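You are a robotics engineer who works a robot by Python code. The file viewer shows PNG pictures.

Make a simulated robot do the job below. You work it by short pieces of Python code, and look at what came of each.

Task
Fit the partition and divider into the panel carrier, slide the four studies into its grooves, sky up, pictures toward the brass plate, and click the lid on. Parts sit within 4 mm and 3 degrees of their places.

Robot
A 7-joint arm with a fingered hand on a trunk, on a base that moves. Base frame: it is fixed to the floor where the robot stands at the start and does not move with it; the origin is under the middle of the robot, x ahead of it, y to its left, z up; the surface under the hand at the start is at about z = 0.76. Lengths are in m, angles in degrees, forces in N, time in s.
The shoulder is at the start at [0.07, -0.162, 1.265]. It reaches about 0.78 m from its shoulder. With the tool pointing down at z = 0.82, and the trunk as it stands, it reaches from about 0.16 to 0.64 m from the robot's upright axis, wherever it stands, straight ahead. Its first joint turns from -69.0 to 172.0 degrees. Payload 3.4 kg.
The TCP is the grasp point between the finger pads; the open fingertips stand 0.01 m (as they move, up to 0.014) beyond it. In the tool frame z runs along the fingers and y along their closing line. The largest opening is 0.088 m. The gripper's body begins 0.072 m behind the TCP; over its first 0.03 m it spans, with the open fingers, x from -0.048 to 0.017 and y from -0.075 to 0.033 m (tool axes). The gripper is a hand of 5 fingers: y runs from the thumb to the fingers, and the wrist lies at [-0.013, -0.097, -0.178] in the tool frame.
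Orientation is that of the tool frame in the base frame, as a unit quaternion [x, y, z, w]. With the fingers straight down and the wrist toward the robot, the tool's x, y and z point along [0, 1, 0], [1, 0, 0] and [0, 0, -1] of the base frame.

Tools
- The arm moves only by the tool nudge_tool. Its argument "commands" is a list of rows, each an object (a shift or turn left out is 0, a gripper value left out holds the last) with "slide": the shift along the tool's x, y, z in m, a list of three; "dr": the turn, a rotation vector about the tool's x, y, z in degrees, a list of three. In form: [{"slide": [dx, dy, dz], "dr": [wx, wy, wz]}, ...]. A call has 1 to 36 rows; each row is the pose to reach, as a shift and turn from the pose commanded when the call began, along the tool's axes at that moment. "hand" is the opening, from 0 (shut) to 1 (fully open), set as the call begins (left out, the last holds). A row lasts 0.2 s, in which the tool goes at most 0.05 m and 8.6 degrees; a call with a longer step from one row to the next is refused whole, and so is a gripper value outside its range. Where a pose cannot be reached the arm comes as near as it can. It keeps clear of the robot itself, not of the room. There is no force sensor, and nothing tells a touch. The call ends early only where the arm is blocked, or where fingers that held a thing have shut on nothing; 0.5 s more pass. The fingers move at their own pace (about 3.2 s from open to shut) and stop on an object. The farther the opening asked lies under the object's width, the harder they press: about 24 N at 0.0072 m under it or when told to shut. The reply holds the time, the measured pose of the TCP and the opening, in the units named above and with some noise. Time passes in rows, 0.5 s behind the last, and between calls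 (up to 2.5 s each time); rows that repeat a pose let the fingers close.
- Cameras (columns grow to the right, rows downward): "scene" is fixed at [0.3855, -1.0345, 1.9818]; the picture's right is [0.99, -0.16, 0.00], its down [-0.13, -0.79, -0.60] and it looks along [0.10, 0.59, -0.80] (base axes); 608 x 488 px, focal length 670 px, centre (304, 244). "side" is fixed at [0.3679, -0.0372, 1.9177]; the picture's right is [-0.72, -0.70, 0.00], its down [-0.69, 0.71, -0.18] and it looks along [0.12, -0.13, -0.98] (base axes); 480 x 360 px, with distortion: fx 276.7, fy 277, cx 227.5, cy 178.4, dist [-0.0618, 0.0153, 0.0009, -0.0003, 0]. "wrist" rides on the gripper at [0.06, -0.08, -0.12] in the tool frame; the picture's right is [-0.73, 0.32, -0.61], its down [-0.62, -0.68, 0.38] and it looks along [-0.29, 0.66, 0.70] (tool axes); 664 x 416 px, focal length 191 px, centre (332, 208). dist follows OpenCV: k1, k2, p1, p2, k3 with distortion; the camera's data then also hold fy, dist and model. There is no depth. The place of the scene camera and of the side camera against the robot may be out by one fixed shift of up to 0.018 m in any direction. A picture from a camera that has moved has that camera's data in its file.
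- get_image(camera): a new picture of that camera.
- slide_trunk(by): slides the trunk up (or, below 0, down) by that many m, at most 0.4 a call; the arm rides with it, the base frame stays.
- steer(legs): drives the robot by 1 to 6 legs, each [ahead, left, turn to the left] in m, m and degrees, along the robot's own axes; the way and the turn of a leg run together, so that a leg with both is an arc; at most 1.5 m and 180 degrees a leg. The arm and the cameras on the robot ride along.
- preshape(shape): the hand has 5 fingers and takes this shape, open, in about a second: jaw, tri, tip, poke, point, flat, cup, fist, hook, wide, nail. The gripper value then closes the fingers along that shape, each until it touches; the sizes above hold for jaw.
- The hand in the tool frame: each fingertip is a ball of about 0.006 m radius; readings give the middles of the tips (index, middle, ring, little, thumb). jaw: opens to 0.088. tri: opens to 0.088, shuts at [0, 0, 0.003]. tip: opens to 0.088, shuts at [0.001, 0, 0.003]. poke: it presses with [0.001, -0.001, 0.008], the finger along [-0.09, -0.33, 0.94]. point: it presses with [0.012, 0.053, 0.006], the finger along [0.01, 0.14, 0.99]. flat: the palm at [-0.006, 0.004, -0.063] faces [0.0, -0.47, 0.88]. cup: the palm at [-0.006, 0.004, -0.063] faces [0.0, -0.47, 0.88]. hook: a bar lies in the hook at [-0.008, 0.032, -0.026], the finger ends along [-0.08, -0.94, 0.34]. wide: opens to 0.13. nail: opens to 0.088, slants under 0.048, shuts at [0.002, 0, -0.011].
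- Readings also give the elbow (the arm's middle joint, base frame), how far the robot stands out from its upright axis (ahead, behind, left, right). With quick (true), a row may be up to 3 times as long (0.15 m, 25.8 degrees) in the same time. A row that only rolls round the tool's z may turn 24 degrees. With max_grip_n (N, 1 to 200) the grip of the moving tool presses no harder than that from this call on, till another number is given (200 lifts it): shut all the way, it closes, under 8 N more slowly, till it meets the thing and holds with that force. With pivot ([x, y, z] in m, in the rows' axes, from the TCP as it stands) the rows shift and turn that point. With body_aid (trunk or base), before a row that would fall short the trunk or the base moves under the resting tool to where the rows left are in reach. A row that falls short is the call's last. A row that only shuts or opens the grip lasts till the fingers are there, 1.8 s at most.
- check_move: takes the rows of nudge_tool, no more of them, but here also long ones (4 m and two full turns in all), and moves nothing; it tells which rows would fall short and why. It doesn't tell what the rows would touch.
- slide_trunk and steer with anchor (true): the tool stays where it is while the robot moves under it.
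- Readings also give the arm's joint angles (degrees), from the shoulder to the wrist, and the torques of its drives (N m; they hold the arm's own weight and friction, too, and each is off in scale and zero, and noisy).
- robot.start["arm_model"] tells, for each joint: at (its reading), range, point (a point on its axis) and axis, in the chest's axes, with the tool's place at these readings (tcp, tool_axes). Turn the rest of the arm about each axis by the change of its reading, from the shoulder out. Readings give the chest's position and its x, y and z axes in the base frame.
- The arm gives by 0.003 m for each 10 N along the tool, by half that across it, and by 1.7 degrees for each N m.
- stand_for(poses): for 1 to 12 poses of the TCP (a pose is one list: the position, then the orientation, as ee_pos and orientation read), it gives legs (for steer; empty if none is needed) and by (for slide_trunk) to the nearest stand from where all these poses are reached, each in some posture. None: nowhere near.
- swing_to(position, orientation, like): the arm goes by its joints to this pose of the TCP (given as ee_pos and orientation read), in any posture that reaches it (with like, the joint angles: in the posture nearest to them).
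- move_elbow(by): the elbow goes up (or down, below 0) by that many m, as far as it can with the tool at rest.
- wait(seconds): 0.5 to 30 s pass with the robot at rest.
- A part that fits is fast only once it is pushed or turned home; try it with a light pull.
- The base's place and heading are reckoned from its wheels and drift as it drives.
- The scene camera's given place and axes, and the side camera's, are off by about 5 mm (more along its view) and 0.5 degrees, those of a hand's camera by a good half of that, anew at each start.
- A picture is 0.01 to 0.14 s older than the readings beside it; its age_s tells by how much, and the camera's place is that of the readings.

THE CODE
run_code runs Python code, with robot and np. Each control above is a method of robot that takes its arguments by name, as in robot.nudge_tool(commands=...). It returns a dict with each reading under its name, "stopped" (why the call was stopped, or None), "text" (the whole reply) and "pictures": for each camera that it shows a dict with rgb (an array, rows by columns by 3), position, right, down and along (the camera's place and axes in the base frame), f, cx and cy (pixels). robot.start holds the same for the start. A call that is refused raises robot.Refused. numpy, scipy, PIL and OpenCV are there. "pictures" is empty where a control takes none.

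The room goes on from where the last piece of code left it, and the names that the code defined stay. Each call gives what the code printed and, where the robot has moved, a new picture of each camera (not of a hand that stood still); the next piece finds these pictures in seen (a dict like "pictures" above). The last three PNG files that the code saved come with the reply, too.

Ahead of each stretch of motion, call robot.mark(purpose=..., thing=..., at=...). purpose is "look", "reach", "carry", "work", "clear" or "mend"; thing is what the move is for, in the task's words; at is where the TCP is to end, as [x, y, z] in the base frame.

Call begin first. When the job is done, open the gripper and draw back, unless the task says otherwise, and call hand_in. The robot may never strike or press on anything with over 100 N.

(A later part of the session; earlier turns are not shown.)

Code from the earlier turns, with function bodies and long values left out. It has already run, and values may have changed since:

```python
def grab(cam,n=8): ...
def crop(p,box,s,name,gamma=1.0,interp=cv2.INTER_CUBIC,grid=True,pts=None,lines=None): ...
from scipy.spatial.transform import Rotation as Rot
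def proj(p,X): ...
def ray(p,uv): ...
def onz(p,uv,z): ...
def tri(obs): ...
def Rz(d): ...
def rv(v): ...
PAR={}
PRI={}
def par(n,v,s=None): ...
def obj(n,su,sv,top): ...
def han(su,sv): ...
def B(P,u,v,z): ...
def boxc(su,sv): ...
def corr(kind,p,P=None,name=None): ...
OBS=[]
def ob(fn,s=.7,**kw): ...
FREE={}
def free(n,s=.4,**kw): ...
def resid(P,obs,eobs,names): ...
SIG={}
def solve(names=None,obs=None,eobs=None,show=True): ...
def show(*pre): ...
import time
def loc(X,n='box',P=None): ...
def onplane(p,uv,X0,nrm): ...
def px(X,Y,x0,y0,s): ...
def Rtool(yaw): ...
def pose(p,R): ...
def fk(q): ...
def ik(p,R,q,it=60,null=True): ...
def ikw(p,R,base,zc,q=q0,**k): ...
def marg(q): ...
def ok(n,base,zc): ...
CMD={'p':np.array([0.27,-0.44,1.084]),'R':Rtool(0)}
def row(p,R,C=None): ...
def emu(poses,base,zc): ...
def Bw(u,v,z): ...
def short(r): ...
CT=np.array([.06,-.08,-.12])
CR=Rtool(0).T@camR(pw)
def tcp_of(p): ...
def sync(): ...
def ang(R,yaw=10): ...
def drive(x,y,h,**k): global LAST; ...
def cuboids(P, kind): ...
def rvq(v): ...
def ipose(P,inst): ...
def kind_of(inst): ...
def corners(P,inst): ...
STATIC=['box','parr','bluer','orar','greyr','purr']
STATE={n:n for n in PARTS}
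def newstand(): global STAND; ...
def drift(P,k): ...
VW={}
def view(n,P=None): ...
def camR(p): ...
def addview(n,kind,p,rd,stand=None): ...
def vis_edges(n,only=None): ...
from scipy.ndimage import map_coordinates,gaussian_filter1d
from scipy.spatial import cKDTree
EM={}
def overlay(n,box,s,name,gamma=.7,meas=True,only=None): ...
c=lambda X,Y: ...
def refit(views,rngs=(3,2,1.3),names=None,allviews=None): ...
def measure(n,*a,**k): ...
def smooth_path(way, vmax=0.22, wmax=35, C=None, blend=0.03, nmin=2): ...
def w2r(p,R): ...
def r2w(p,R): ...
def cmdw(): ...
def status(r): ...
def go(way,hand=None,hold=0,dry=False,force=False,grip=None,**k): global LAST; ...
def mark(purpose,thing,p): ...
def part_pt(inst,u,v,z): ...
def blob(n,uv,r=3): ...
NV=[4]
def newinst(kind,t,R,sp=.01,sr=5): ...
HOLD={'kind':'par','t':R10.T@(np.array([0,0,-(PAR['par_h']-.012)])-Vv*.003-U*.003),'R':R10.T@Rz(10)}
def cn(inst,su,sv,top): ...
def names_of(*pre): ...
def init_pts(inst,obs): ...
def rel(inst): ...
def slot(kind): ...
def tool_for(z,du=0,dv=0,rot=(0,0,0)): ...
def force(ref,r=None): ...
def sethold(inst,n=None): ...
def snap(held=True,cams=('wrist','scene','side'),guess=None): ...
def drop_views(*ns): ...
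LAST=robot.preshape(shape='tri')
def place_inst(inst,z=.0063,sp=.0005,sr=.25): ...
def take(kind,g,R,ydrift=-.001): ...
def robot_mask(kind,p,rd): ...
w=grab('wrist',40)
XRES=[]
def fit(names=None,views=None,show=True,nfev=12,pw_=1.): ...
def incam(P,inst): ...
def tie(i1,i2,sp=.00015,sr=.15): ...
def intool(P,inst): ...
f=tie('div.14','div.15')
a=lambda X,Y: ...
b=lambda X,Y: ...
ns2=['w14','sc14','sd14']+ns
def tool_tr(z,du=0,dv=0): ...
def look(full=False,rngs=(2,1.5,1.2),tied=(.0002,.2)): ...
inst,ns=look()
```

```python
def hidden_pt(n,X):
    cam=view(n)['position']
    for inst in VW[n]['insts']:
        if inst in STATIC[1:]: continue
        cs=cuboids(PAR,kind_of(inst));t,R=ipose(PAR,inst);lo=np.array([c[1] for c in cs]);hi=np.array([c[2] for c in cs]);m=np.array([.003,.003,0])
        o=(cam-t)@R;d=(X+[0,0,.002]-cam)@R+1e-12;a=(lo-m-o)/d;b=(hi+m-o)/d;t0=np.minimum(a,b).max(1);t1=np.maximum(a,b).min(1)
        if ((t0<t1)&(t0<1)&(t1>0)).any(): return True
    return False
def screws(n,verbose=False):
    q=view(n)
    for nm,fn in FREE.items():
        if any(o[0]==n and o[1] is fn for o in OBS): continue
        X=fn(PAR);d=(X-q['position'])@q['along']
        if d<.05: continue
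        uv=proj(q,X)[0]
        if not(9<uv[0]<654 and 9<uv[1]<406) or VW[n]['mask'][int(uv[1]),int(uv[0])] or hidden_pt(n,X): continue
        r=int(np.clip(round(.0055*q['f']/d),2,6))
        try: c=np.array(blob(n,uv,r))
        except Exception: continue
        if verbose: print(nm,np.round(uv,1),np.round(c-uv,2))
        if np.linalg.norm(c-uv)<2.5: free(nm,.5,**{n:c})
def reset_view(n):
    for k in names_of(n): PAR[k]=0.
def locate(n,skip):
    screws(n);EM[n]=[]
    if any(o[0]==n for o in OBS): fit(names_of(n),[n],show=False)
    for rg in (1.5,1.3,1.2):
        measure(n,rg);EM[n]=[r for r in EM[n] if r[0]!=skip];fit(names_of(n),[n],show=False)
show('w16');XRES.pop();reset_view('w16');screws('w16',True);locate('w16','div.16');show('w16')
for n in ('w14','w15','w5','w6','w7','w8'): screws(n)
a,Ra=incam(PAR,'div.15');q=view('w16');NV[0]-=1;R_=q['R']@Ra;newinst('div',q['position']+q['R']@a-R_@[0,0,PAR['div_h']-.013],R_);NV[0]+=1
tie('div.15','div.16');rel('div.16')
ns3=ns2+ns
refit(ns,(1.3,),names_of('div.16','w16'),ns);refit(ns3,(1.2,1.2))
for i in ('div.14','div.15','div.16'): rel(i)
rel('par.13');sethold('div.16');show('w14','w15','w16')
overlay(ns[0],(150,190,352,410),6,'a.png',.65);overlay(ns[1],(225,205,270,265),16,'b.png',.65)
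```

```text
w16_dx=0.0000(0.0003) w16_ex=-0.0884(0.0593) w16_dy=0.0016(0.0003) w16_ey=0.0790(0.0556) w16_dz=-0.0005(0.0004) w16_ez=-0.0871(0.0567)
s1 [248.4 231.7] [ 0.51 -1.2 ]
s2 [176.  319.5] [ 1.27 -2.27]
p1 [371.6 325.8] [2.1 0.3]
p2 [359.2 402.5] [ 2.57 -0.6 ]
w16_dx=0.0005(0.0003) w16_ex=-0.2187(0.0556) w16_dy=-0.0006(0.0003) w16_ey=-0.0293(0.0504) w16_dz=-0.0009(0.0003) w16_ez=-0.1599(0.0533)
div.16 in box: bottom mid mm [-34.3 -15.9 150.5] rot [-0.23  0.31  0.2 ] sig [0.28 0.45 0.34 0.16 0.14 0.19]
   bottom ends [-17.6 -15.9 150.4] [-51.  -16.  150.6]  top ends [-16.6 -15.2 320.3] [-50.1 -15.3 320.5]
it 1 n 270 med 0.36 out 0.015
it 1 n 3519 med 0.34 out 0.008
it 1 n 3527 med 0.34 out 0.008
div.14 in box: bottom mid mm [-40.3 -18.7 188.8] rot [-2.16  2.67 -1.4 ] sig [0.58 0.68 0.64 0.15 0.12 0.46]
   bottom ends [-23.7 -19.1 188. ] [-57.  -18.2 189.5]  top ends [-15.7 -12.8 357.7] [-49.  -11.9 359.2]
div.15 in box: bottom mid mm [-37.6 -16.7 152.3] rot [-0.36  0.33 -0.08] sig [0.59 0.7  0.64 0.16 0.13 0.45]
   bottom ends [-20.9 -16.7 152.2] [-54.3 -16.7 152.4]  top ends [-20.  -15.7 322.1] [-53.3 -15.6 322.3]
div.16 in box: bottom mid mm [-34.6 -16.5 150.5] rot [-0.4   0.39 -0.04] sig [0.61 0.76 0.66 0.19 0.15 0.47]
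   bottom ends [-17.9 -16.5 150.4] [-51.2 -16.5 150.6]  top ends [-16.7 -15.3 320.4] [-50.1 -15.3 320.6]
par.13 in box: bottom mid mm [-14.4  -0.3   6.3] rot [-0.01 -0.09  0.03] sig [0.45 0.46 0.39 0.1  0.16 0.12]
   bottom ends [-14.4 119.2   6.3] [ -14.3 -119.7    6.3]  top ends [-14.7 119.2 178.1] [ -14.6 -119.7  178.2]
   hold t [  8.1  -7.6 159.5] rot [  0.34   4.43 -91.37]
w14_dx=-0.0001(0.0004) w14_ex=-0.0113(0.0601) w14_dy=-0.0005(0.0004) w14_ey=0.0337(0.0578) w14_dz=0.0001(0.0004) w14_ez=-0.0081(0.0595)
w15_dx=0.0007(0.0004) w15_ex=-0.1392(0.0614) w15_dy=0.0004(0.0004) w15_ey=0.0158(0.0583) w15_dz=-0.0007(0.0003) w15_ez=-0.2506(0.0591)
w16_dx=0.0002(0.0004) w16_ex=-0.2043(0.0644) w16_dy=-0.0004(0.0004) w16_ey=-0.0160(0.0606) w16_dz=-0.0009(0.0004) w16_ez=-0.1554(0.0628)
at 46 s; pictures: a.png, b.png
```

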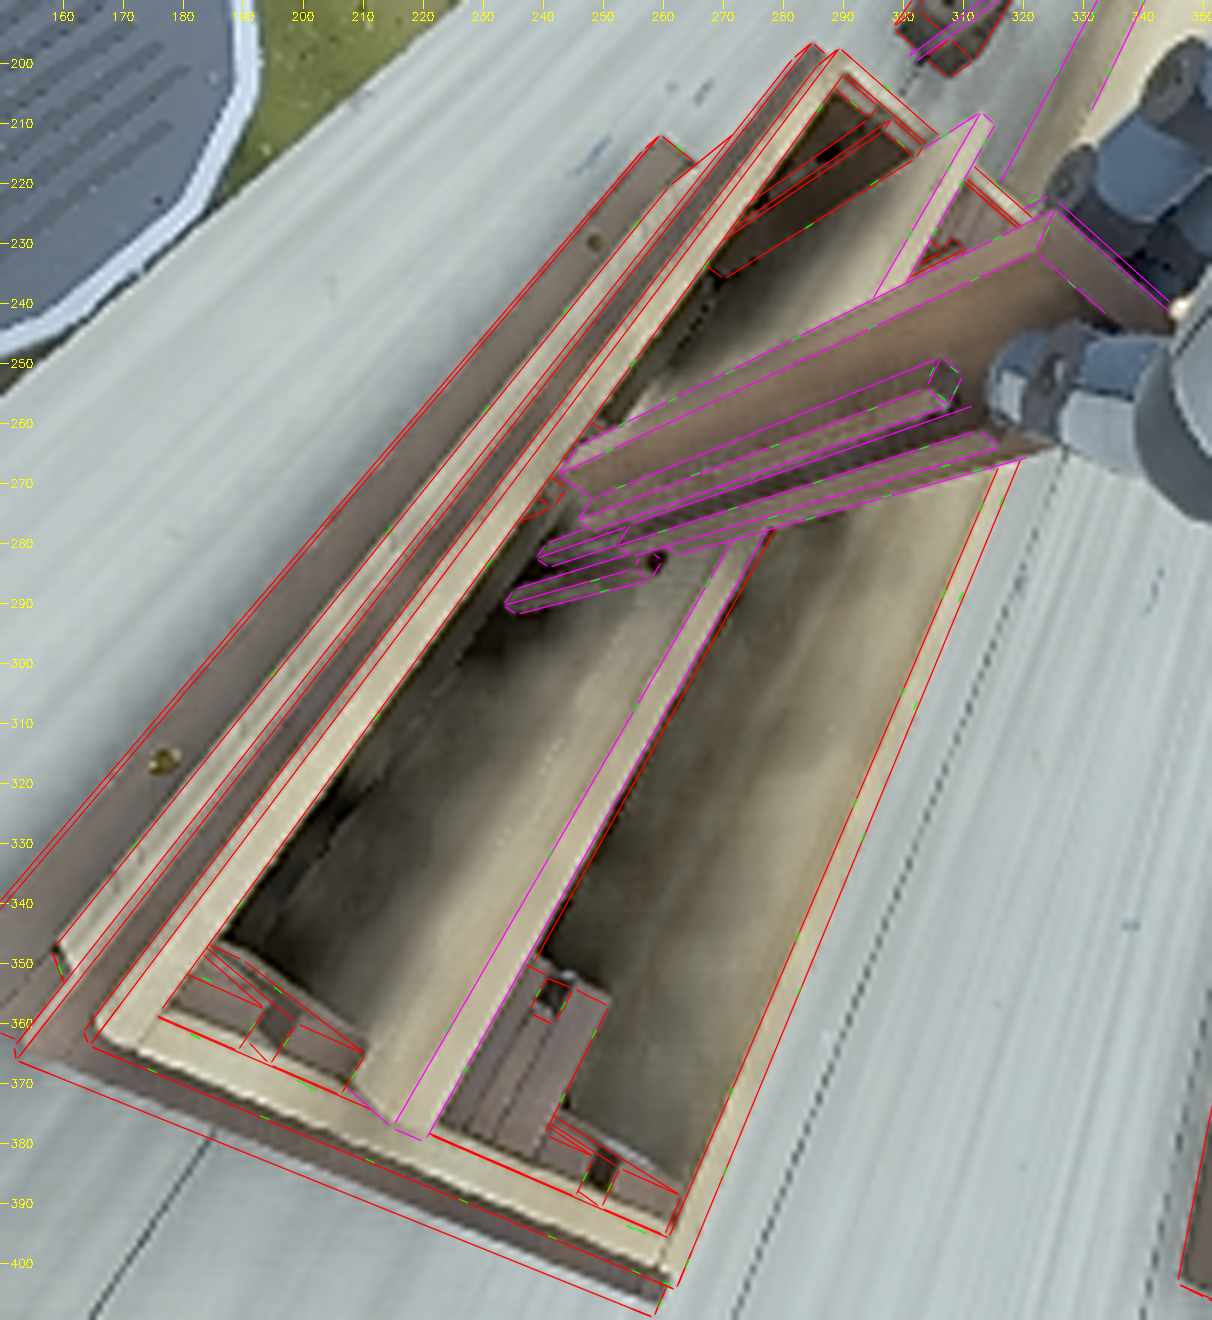

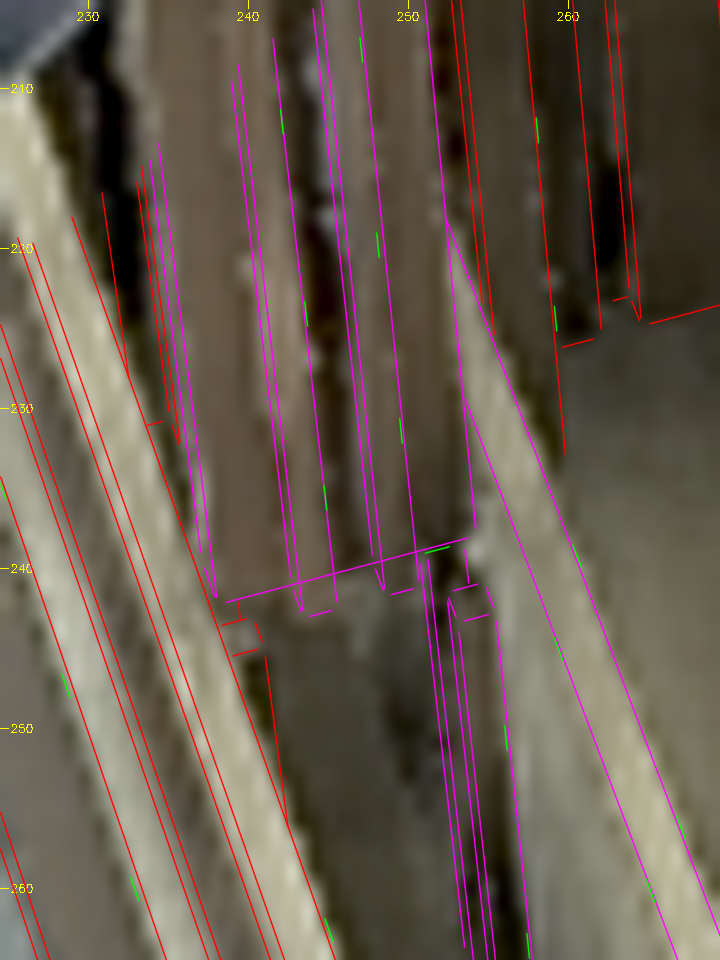

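```python
for n,nm in (('w14','a.png'),('w15','b.png'),('w16','c.png')):
    crop(VW[n]['p'],(138,330,278,414),9,nm,.65)
```

```text
at 46 s; pictures: a.png, b.png, c.png
```

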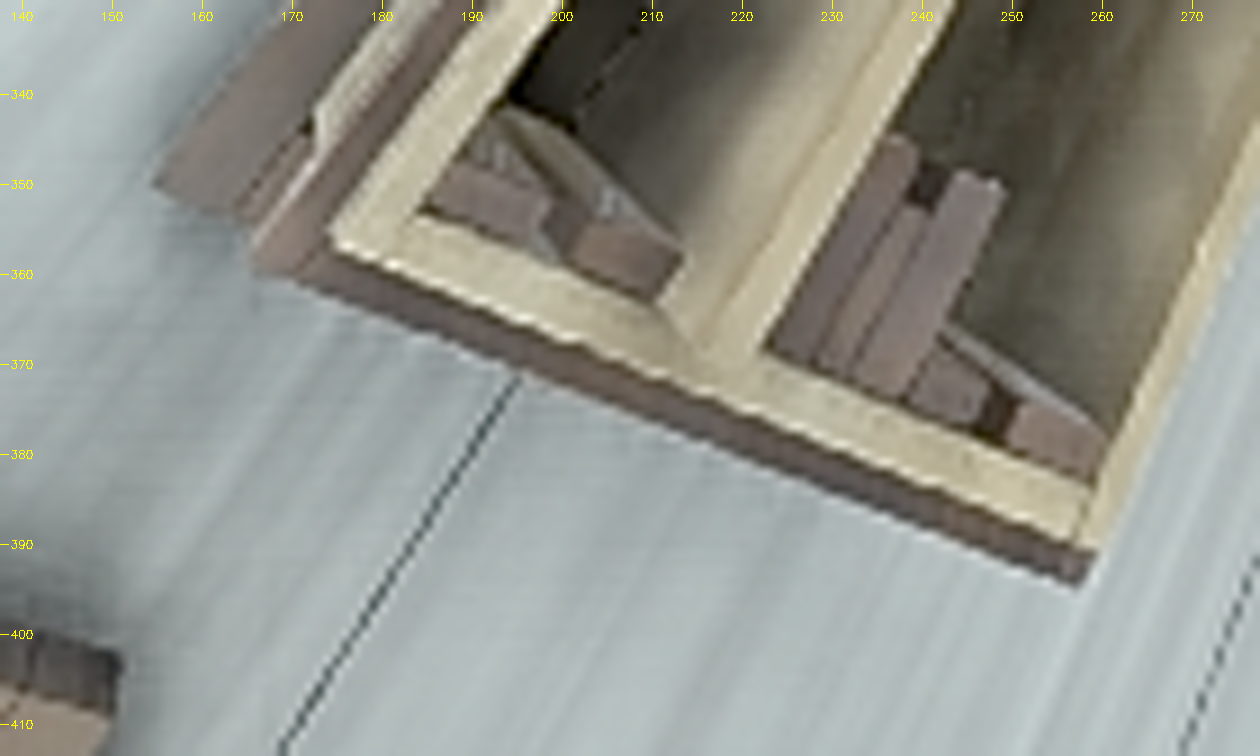

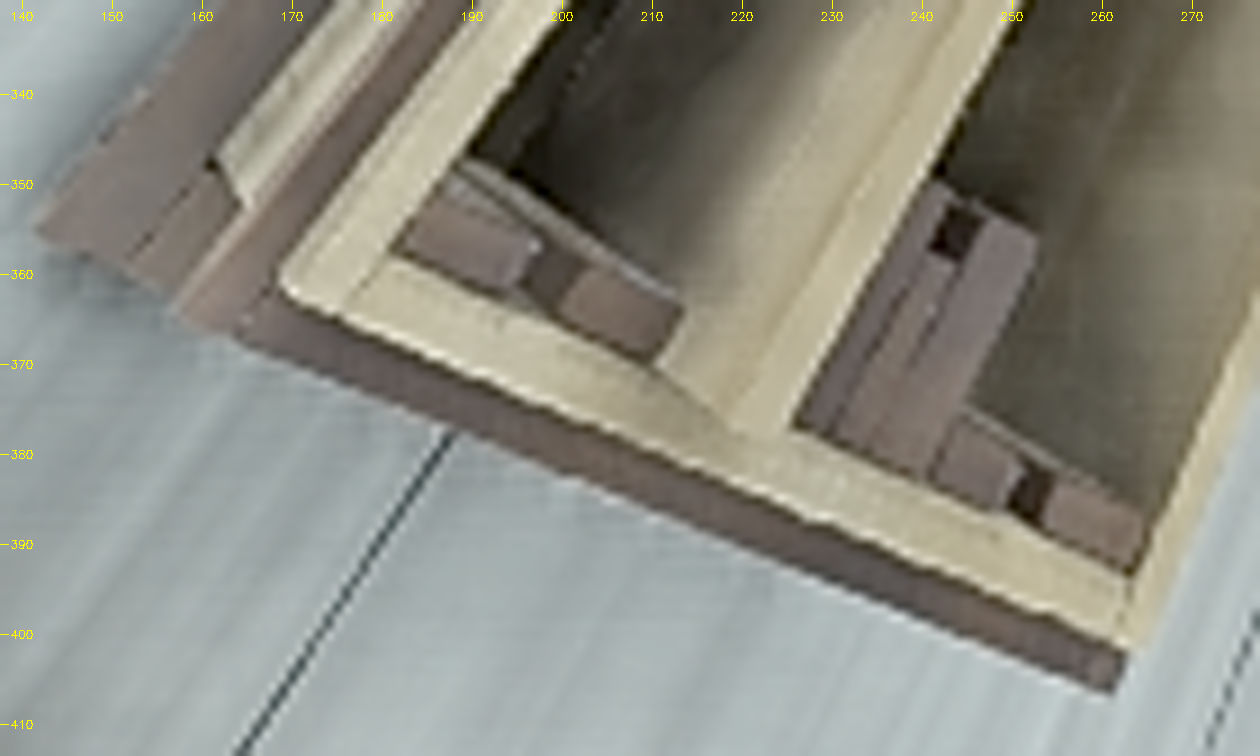

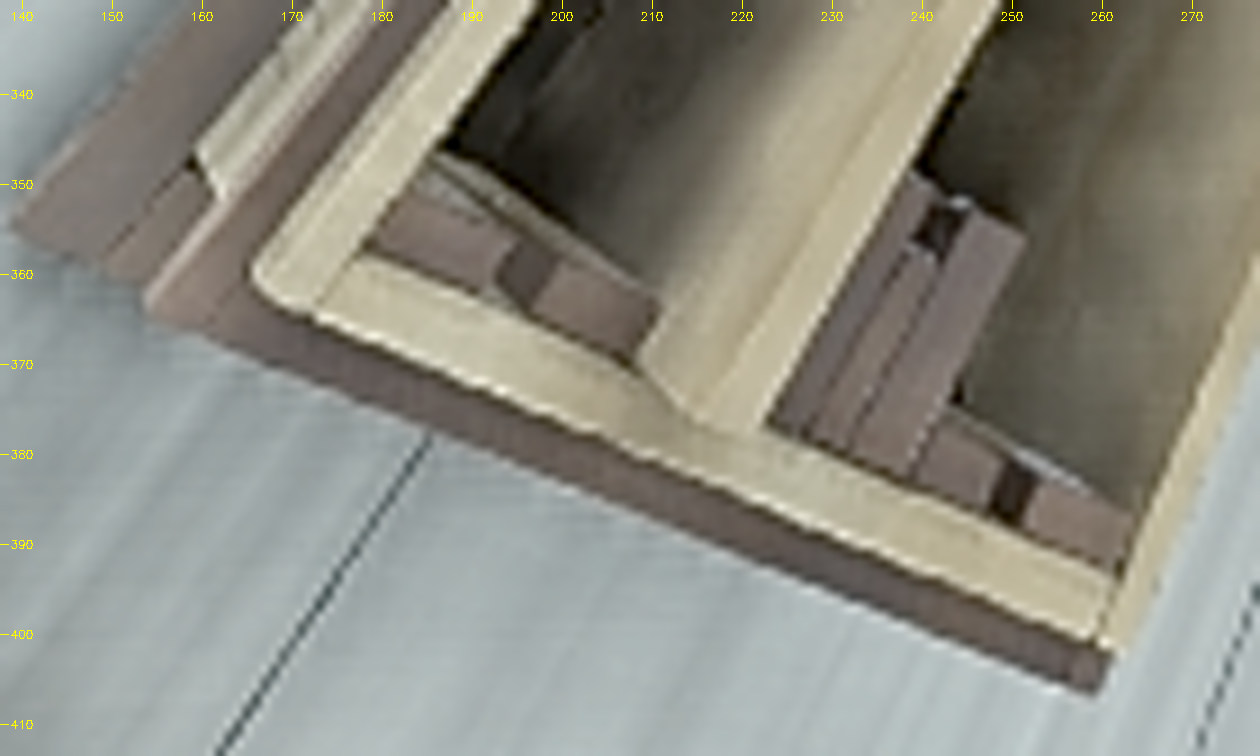

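```python
def measure(n,rng=2.0,minsep=2.2,thr=6):
    v=VW[n];E=vis_edges(n);im=v['im'];res=[]
    if not E: EM[n]=[];return
    AU=np.vstack([e['uv'] for e in E]);AN=np.vstack([e['n'] for e in E]);tree=cKDTree(AU)
    off=np.arange(-np.ceil(rng)-3.5,np.ceil(rng)+3.51,.25)
    for e in E:
        if e['inst'] in STATIC[1:]: continue
        good=[];oth=[]
        for uv,nn in zip(e['uv'],e['n']):
            idx=tree.query_ball_point(uv,6);dd=AU[idx]-uv;d=dd@nn;al=np.abs(dd@[nn[1],-nn[0]])
            o=d[(np.abs(d)>.35)&(np.abs(AN[idx]@nn)>.8)&(al<1.3)];oth.append(o);good.append(not (np.abs(o)<minsep).any())
        I=np.where(good)[0]
        if len(I)<4: continue
        for ch in np.array_split(I,int(np.clip(len(I)//12,1,6))):
            Pn=e['uv'][ch][:,None]+off[None,:,None]*e['n'][ch][:,None];m=ch[len(ch)//2]
            pr=np.stack([map_coordinates(im[...,c],[Pn[...,1],Pn[...,0]],order=1,mode='nearest') for c in range(3)],-1)
            g=gaussian_filter1d(pr,1.5,axis=1,order=1,mode='nearest')*4
            g=np.linalg.norm(gaussian_filter1d(g,2,axis=0),axis=2).mean(0)/1.732
            pk=[i for i in range(1,len(off)-1) if g[i]>=g[i-1] and g[i]>g[i+1] and g[i]>thr]
            pk=[i for i in pk if not any(g[j]>1.8*g[i] and abs(off[j]-off[i])<=2.5 for j in pk)]
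            pk=[i for i in pk if abs(off[i])<=rng and not (np.abs(oth[m]-off[i])<abs(off[i])).any()]
            if not pk: continue
            i=max(pk,key=lambda i:g[i]*np.exp(-.5*(off[i]/rng)**2))
            o=off[i]+.125*(g[i-1]-g[i+1])/(g[i-1]-2*g[i]+g[i+1])
            sg=np.sqrt(.2**2+(2.5/g[i])**2+.5/len(ch))*(1.6 if e['concave'] else 1)
            res.append((e['inst'],e['ci'],e['a'],e['b'],e['s'][m],e['uv'][m]+o*e['n'][m],e['n'][m],sg))
    EM[n]=res
a=lambda X,Y:px(X,Y,138,330,9)
ob(boxc(-1,-1),.5,w14=a(329,246),w15=a(279,292),w16=a(250,290));ob(boxc(1,-1),.5,w14=a(1098,552),w15=a(1140,655),w16=a(1122,657))
def locate(n,skip):
    screws(n);EM[n]=[]
    if any(o[0]==n for o in OBS): fit(names_of(n),[n],show=False)
    for rg in (3,2,1.3):
        measure(n,rg);EM[n]=[r for r in EM[n] if r[0]!=skip];fit(names_of(n),[n],show=False);screws(n)
for n in ('w14','w15','w16'): locate(n,'div.'+n[1:])
allv=[n for n in VW if n!='tool']
t=time.time();fit();refit(allv,(2,1.5,1.3));print(time.time()-t)
for i in ('div.14','div.15','div.16'): rel(i)
rel('par.13');sethold('div.16');show('wrist','st2','w13','w14','w15','w16','box','c_','div_')
overlay(ns[0],(150,190,352,410),6,'a.png',.65);overlay(ns[1],(225,205,270,265),16,'b.png',.65)
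```

```text
it 1 n 3492 med 0.34 out 0.008
it 2 n 3643 med 0.33 out 0.022
it 2 n 3599 med 0.31 out 0.015
it 1 n 3581 med 0.32 out 0.011
39.49307584762573
div.14 in box: bottom mid mm [-40.4 -18.8 189.6] rot [-2.06  2.63 -1.  ] sig [0.58 0.58 0.62 0.14 0.12 0.43]
   bottom ends [-23.7 -19.2 188.8] [-57.1 -18.5 190.3]  top ends [-15.9 -13.1 358.7] [-49.2 -12.5 360.2]
div.15 in box: bottom mid mm [-38.  -18.2 154.1] rot [-0.18  0.35  0.32] sig [0.58 0.61 0.61 0.15 0.12 0.43]
   bottom ends [-21.3 -18.1 154. ] [-54.7 -18.3 154.2]  top ends [-20.3 -17.6 324.2] [-53.7 -17.7 324.4]
div.16 in box: bottom mid mm [-34.9 -18.  152.2] rot [-0.24  0.39  0.34] sig [0.6  0.66 0.64 0.18 0.14 0.44]
   bottom ends [-18.2 -17.9 152.1] [-51.6 -18.1 152.3]  top ends [-17.1 -17.2 322.3] [-50.5 -17.3 322.5]
par.13 in box: bottom mid mm [-14.4  -1.    6.3] rot [ 0.   -0.06  0.04] sig [0.45 0.45 0.39 0.09 0.16 0.12]
   bottom ends [-14.5 118.5   6.3] [ -14.3 -120.6    6.3]  top ends [-14.7 118.4 178.4] [ -14.5 -120.6  178.4]
   hold t [  8.9  -8.5 157.7] rot [  0.48   4.29 -91.01]
wrist_tx=-0.0018(0.0006) wrist_rx=-0.3145(0.0690) wrist_ty=-0.0010(0.0005) wrist_ry=-0.0627(0.0538) wrist_tz=-0.0040(0.0008) wrist_rz=0.0746(0.0728)
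st2_x=0.0011(0.0007) st2_y=-0.0012(0.0010) st2_a=-0.4085(0.1066)
w13_dx=-0.0003(0.0005) w13_ex=-0.1556(0.0555) w13_dy=0.0006(0.0005) w13_ey=0.0532(0.0576) w13_dz=0.0005(0.0004) w13_ez=0.0035(0.0607)
w14_dx=-0.0003(0.0004) w14_ex=0.0000(0.0588) w14_dy=0.0003(0.0004) w14_ey=0.0463(0.0574) w14_dz=-0.0000(0.0004) w14_ez=-0.0173(0.0590)
w15_dx=0.0009(0.0004) w15_ex=-0.0982(0.0584) w15_dy=-0.0003(0.0004) w15_ey=-0.0231(0.0573) w15_dz=0.0004(0.0003) w15_ez=-0.1855(0.0598)
w16_dx=0.0004(0.0004) w16_ex=-0.1631(0.0585) w16_dy=-0.0011(0.0004) w16_ey=-0.0282(0.0576) w16_dz=-0.0000(0.0003) w16_ez=-0.0841(0.0602)
box_x=0.4289(0.0006) box_y=-0.2042(0.0005) box_a=9.9577(0.1123) box_hu=0.0578(0.0001) box_hv=0.1267(0.0002) box_h=0.1481(0.0003)
c_tw=0.0059(0.0000) c_pw=0.0149(0.0001) c_ph=0.0178(0.0002) c_lw=0.0058(0.0000) c_l1=0.0142(0.0001) c_l2=0.0269(0.0002) c_pd=0.0058(0.0001) c_pz=0.0019(0.0001) c_g1=-0.0343(0.0001) c_g2=-0.0138(0.0001) c_g3=0.0083(0.0001) c_g4=0.0342(0.0001) c_w1=0.0059(0.0001) c_w2=0.0082(0.0002) c_mw=0.0115(0.0001) c_mv=0.0949(0.0002) c_md=0.0059(0.0002) c_rv=-0.0151(0.0001) c_rg=0.0098(0.0002) c_rw=0.0049(0.0001) c_rd=0.0049(0.0001) c_fl=0.0081(0.0005)
div_x=0.4080(0.0006) div_y=-0.4306(0.0006) div_a=10.0958(0.3934) div_t=0.0334(0.0001) div_w=0.0074(0.0001) div_h=0.1702(0.0004) div_ru=0.0037(0.0854) div_rv=-0.0645(0.0622)
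at 46 s; pictures: a.png, b.png
```

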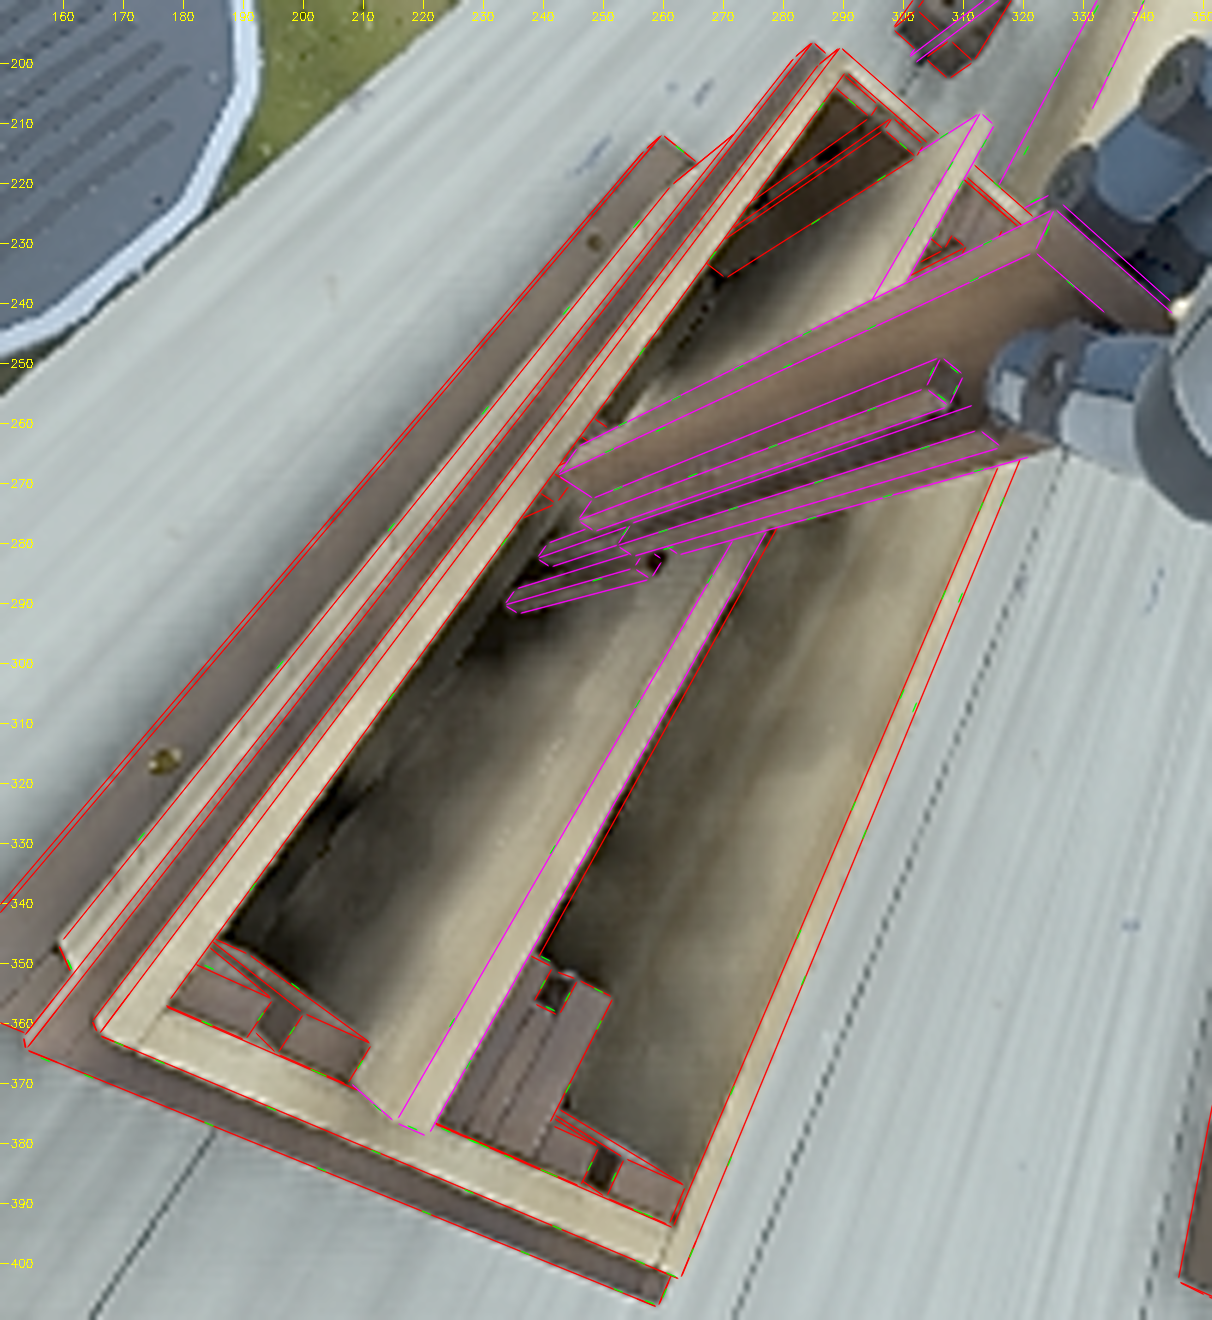

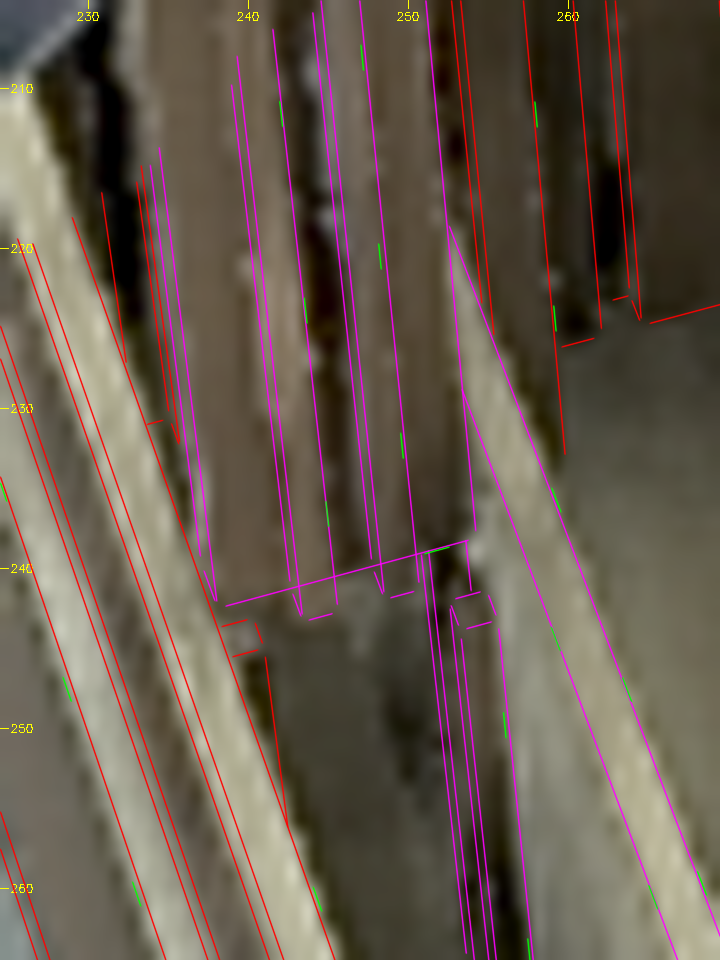

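```python
def look(full=False,rngs=(2,1.5,1.2),tied=(.0002,.2)):
    prev=STATE[HOLD['kind']] if 'ct' in HOLD else None
    inst,ns=snap();locate(ns[0],inst)
    if prev:
        q=view(ns[0]);NV[0]-=1;newinst(HOLD['kind'],q['position']+q['R']@HOLD['ct'],q['R']@HOLD['cR']);NV[0]+=1
        if tied: f=tie(prev,inst,*tied)
    refit(ns,rngs,names_of(inst,ns[0]),ns)
    if full: refit(ns,(1.2,))
    if prev:
        a,Ra=intool(PAR,prev);b,Rb=intool(PAR,inst);print('   slip mm',np.round((b-a)*1e3,2),'deg',np.round(np.degrees(Rot.from_matrix(Ra.T@Rb).as_rotvec()),2))
    rel(inst);sethold(inst);print('   slot',np.round(np.array(slot(HOLD['kind']))*1e3,1));return inst,ns
go([tool_tr(.150,du=.0003,dv=-.0003)],vmax=.02)
inst,ns=look()
overlay(ns[0],(228,215,352,300),11,'a.png',.65);overlay(ns[1],(225,205,270,265),16,'b.png',.65)
```

```text
t 47.2 stopped None ee [0.3981, -0.2188, 1.0713] err mm [-0.3 -0.9  1.5] ang [-0.4  -3.5  91.45] width 0.0021 
 q [101.2, 57.3, -109.0, 101.4, 127.3, -54.9, -63.0] tq [12.83, -0.91, 5.03, -0.82, 0.41, 0.27, 0.03] 
 tips [[0.0075, 0.0059, 0.0026], [-0.0089, 0.0043, 0.0024], [-0.0219, -0.0032, -0.0548], [-0.0314, -0.0046, -0.0586], [0.0006, -0.0097, 0.002]]
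it 1 n 290 med 0.33 out 0.041
it 1 n 291 med 0.33 out 0.031
it 1 n 285 med 0.32 out 0.021
   slip mm [-0.1  -0.03 -0.03] deg [ 0.    0.08 -0.04]
div.17 in box: bottom mid mm [-33.4 -14.6 149.9] rot [-0.23  0.41  0.3 ] sig [0.25 0.41 0.3  0.14 0.14 0.19]
   bottom ends [-16.7 -14.5 149.8] [-50.1 -14.7 150. ]  top ends [-15.4 -13.8 320. ] [-48.9 -14.  320.2]
   hold t [  8.2  -7.7 157.9] rot [  0.5    4.3  -91.04]
   slot [-34.3 -15.1]
at 47 s; pictures: scene, wrist, side, a.png, b.png
```

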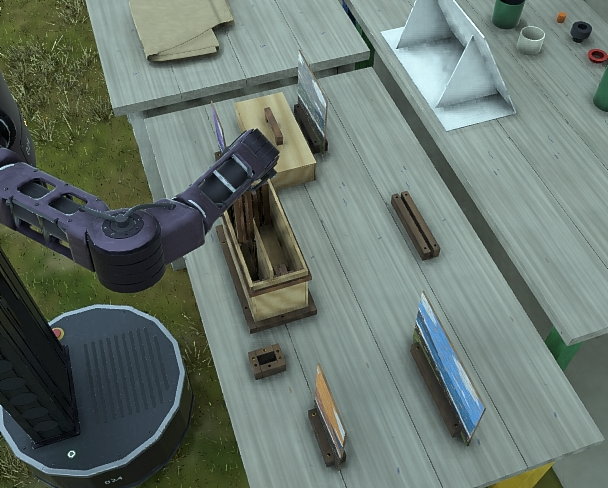

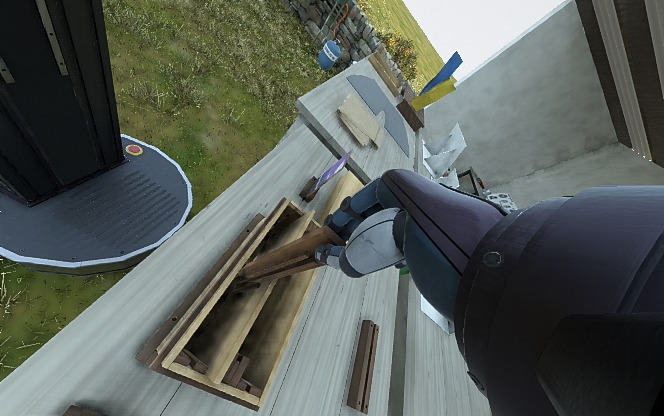

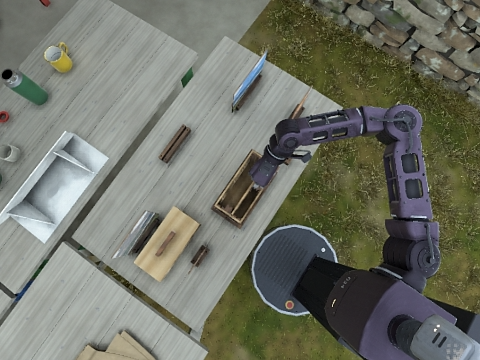

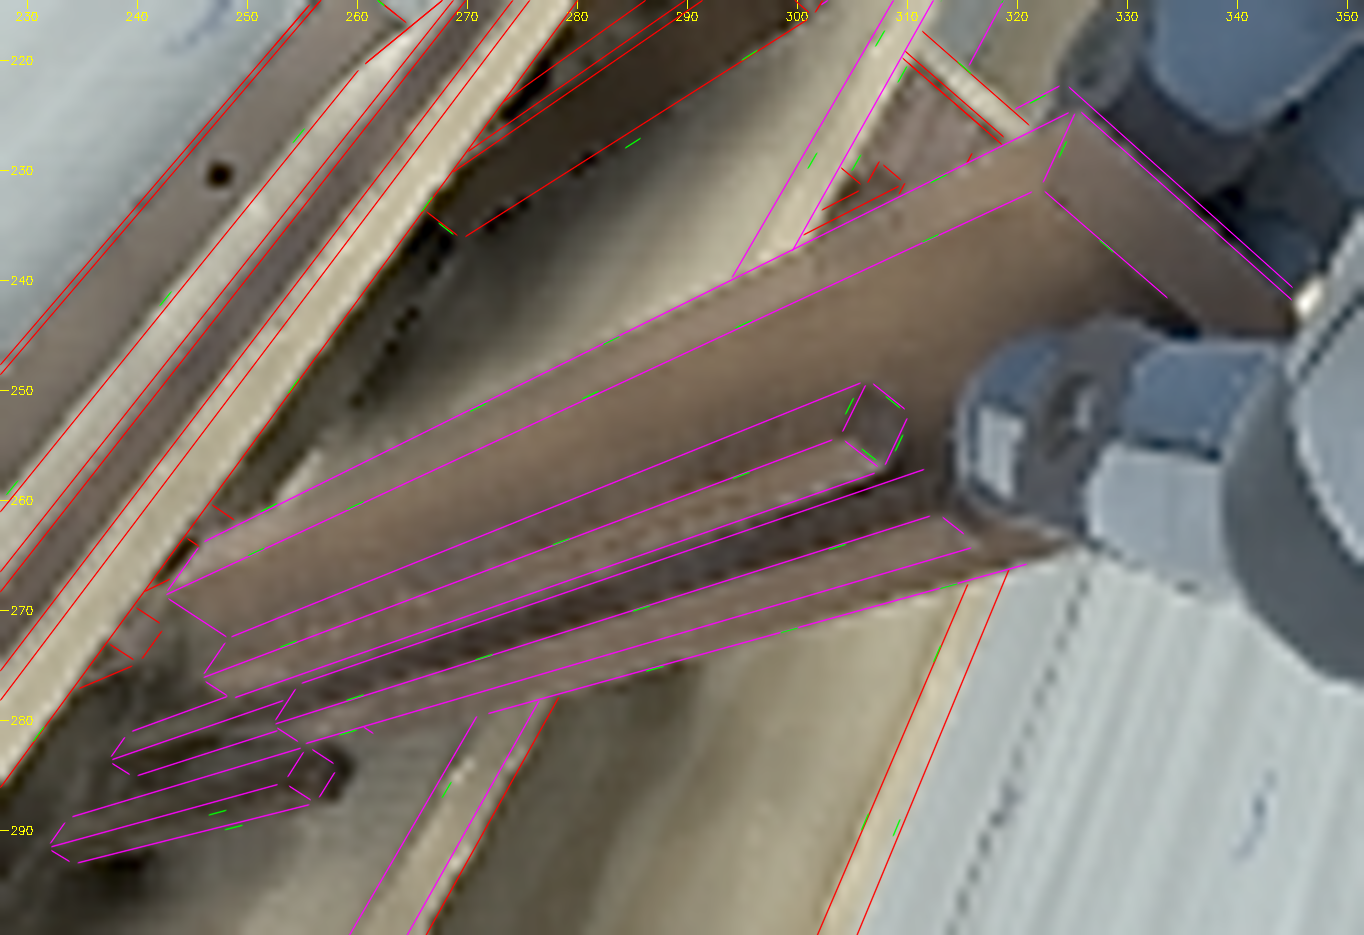

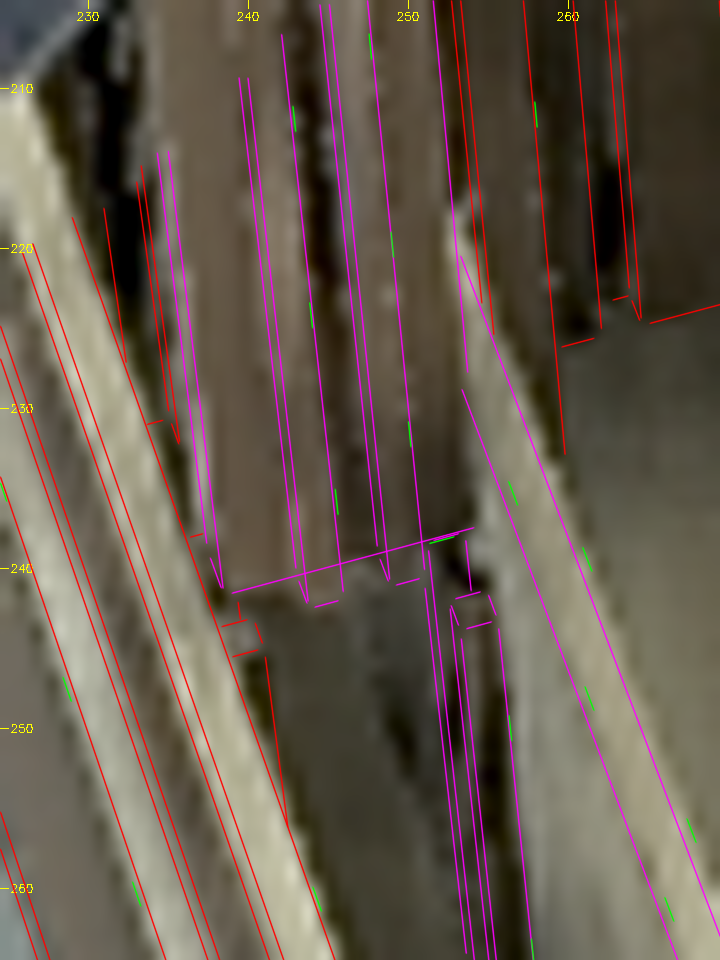

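```python
def renew(kind,ns,sp=.0007,sr=.35):
    old=STATE[kind];new=f'{kind}.{ns[0][1:]}';place_inst(new,PAR[old+'_z'],sp,sr);STATE[kind]=new
    for n in ns: VW[n]['insts']=[new if i==old else i for i in VW[n]['insts']]
    return new
pi=renew('par',ns);refit(ns,(2,1.5,1.2),names_of(pi,inst,ns[0]),ns);rel(pi);rel(inst);sethold(inst)
```

```text
it 1 n 288 med 0.31 out 0.01
it 1 n 290 med 0.3 out 0.007
it 1 n 288 med 0.29 out 0.003
par.17 in box: bottom mid mm [-13.7  -1.    6.8] rot [0.04 0.16 0.  ] sig [0.47 0.31 0.59 0.09 0.18 0.09]
   bottom ends [-13.7 118.5   6.9] [ -13.7 -120.5    6.7]  top ends [-13.2 118.4 179. ] [ -13.2 -120.6  178.8]
div.17 in box: bottom mid mm [-33.4 -14.6 150.1] rot [-0.24  0.51  0.26] sig [0.25 0.41 0.3  0.15 0.14 0.19]
   bottom ends [-16.7 -14.5 149.9] [-50.1 -14.7 150.2]  top ends [-15.2 -13.8 320.1] [-48.6 -14.  320.4]
   hold t [  8.2  -7.7 157.7] rot [  0.57   4.38 -91.08]
at 47 s; pictures: none, as the robot has not moved
```

```python
ref=LAST
go([tool_tr(.149,du=.0004,dv=-.0005),tool_tr(.137,du=.0004,dv=-.0005)],vmax=.02,blend=0);force(ref)
inst,ns=look()
overlay(ns[0],(228,215,352,300),11,'a.png',.65)
```

```text
t 48.5 stopped None ee [0.3976, -0.2205, 1.0582] err mm [-0.5 -1.5  1.5] ang [-0.22 -3.52 91.57] width 0.0024 
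 q [99.4, 57.3, -109.1, 101.2, 126.6, -53.8, -64.0] tq [12.93, -0.25, 5.08, -0.17, 0.29, 0.36, 0.05] 
 tips [[0.0075, 0.0059, 0.0026], [-0.0089, 0.0043, 0.0024], [-0.0219, -0.0032, -0.0548], [-0.0314, -0.0046, -0.0586], [0.0006, -0.0097, 0.002]]
   force on hand (chest axes) [ 1.8  1.1 -1.4]
it 1 n 302 med 0.32 out 0.01
it 1 n 300 med 0.32 out 0.007
it 1 n 299 med 0.31 out 0.007
   slip mm [-0.23 -0.06 -0.05] deg [ 0.05  0.03 -0.06]
div.18 in box: bottom mid mm [-33.5 -15.9 136.8] rot [-0.16  0.63  0.21] sig [0.25 0.43 0.28 0.15 0.13 0.19]
   bottom ends [-16.8 -15.9 136.6] [-50.3 -16.  137. ]  top ends [-15.  -15.4 306.8] [-48.4 -15.5 307.2]
   hold t [  7.9  -8.  157.9] rot [  0.72   4.41 -91.14]
   slot [-34.3 -15.1]
at 49 s; pictures: scene, wrist, side, a.png
```

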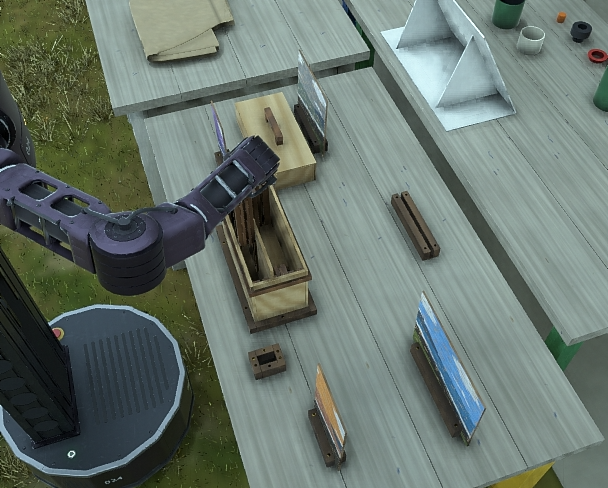

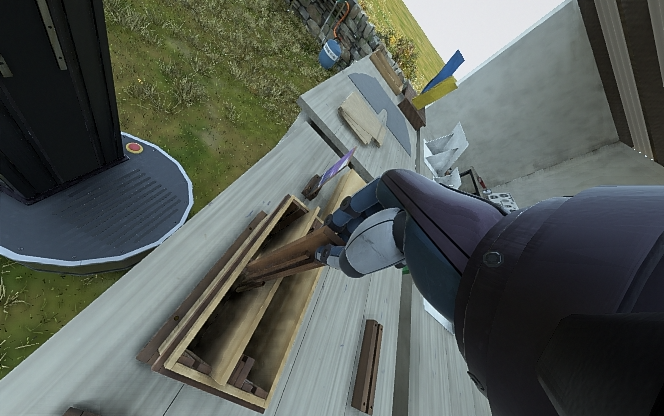

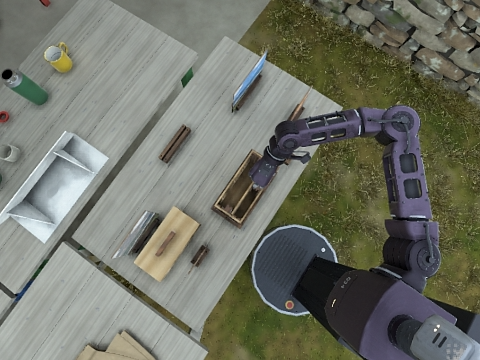

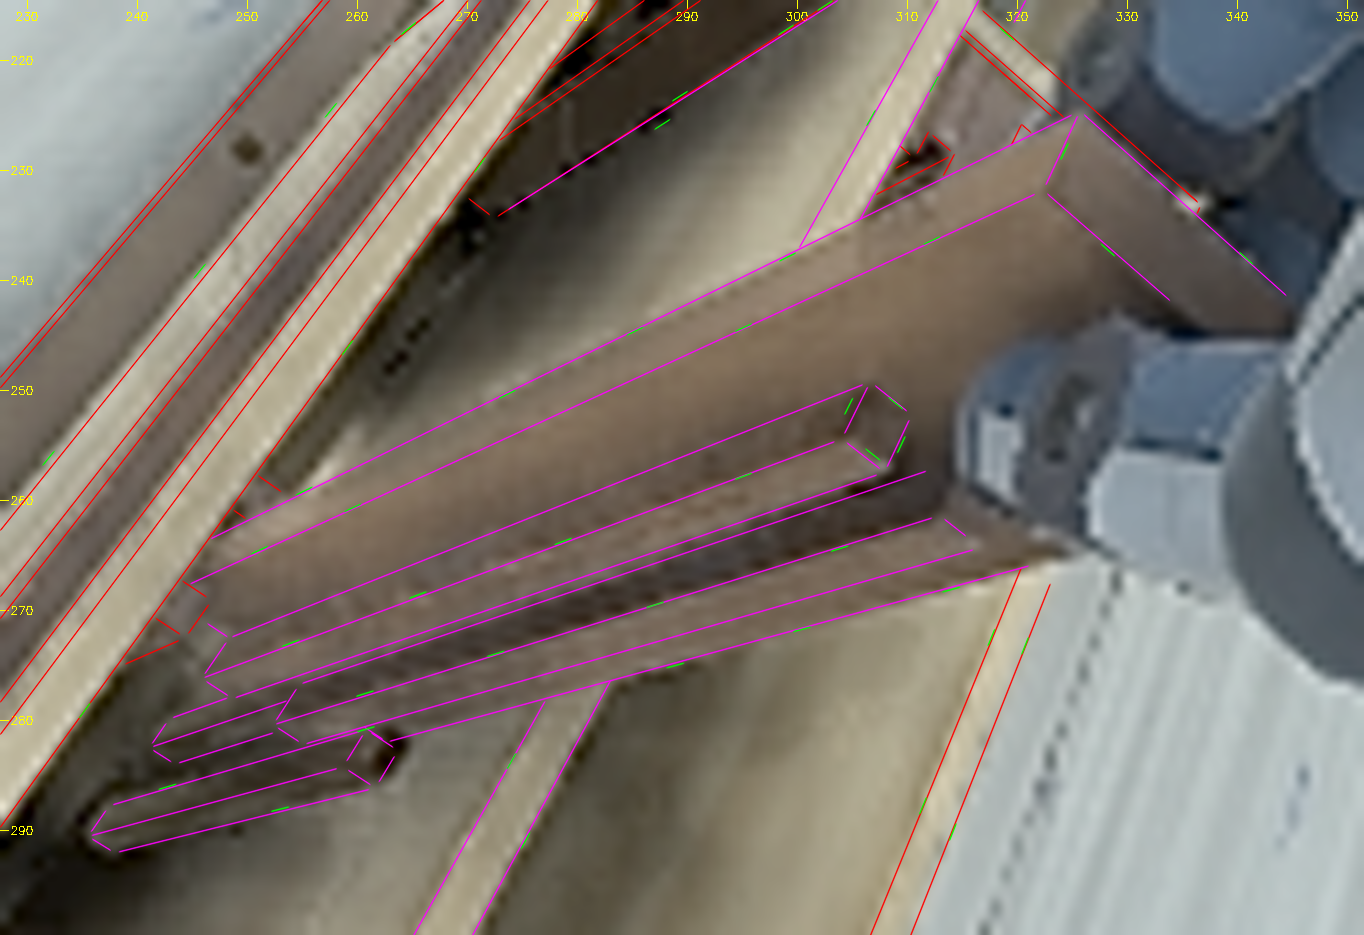

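```python
go([tool_for(.115,du=.0003,dv=-.0003),tool_for(.009,du=.0003,dv=-.0003)],vmax=.06,wmax=5,blend=0);force(ref)
inst,ns=look(tied=(.0005,.4))
overlay(ns[0],(150,130,420,416),4,'a.png',.65)
```

```text
t 51.6 stopped None ee [0.3955, -0.2205, 0.9295] err mm [-0.4 -1.1  0.6] ang [-0.84 -4.37 91.45] width 0.0019 
 q [82.6, 53.2, -111.8, 94.0, 125.3, -40.4, -76.7] tq [13.38, 1.39, 4.48, 0.21, 0.37, 0.13, -0.04] 
 tips [[0.0047, 0.0044, 0.0045], [-0.0089, 0.0043, 0.0024], [-0.0219, -0.0032, -0.0548], [-0.0314, -0.0046, -0.0586], [-0.0008, -0.0102, 0.0018]]
   force on hand (chest axes) [ 5.1  4.6 -5.7]
it 1 n 301 med 0.33 out 0.04
it 1 n 295 med 0.32 out 0.014
it 1 n 287 med 0.31 out 0.003
   slip mm [-0.67 -0.26 -0.09] deg [0.12 0.21 0.06]
div.19 in box: bottom mid mm [-33.6 -14.7   9.4] rot [ 0.29 -0.14  0.21] sig [0.63 0.95 0.38 0.33 0.25 0.38]
   bottom ends [-16.9 -14.6   9.4] [-50.3 -14.7   9.3]  top ends [-17.3 -15.5 179.6] [-50.7 -15.6 179.5]
   hold t [  7.5  -7.2 157.6] rot [  0.84   4.07 -90.94]
   slot [-34.3 -15.1]
at 52 s; pictures: scene, wrist, side, a.png
```

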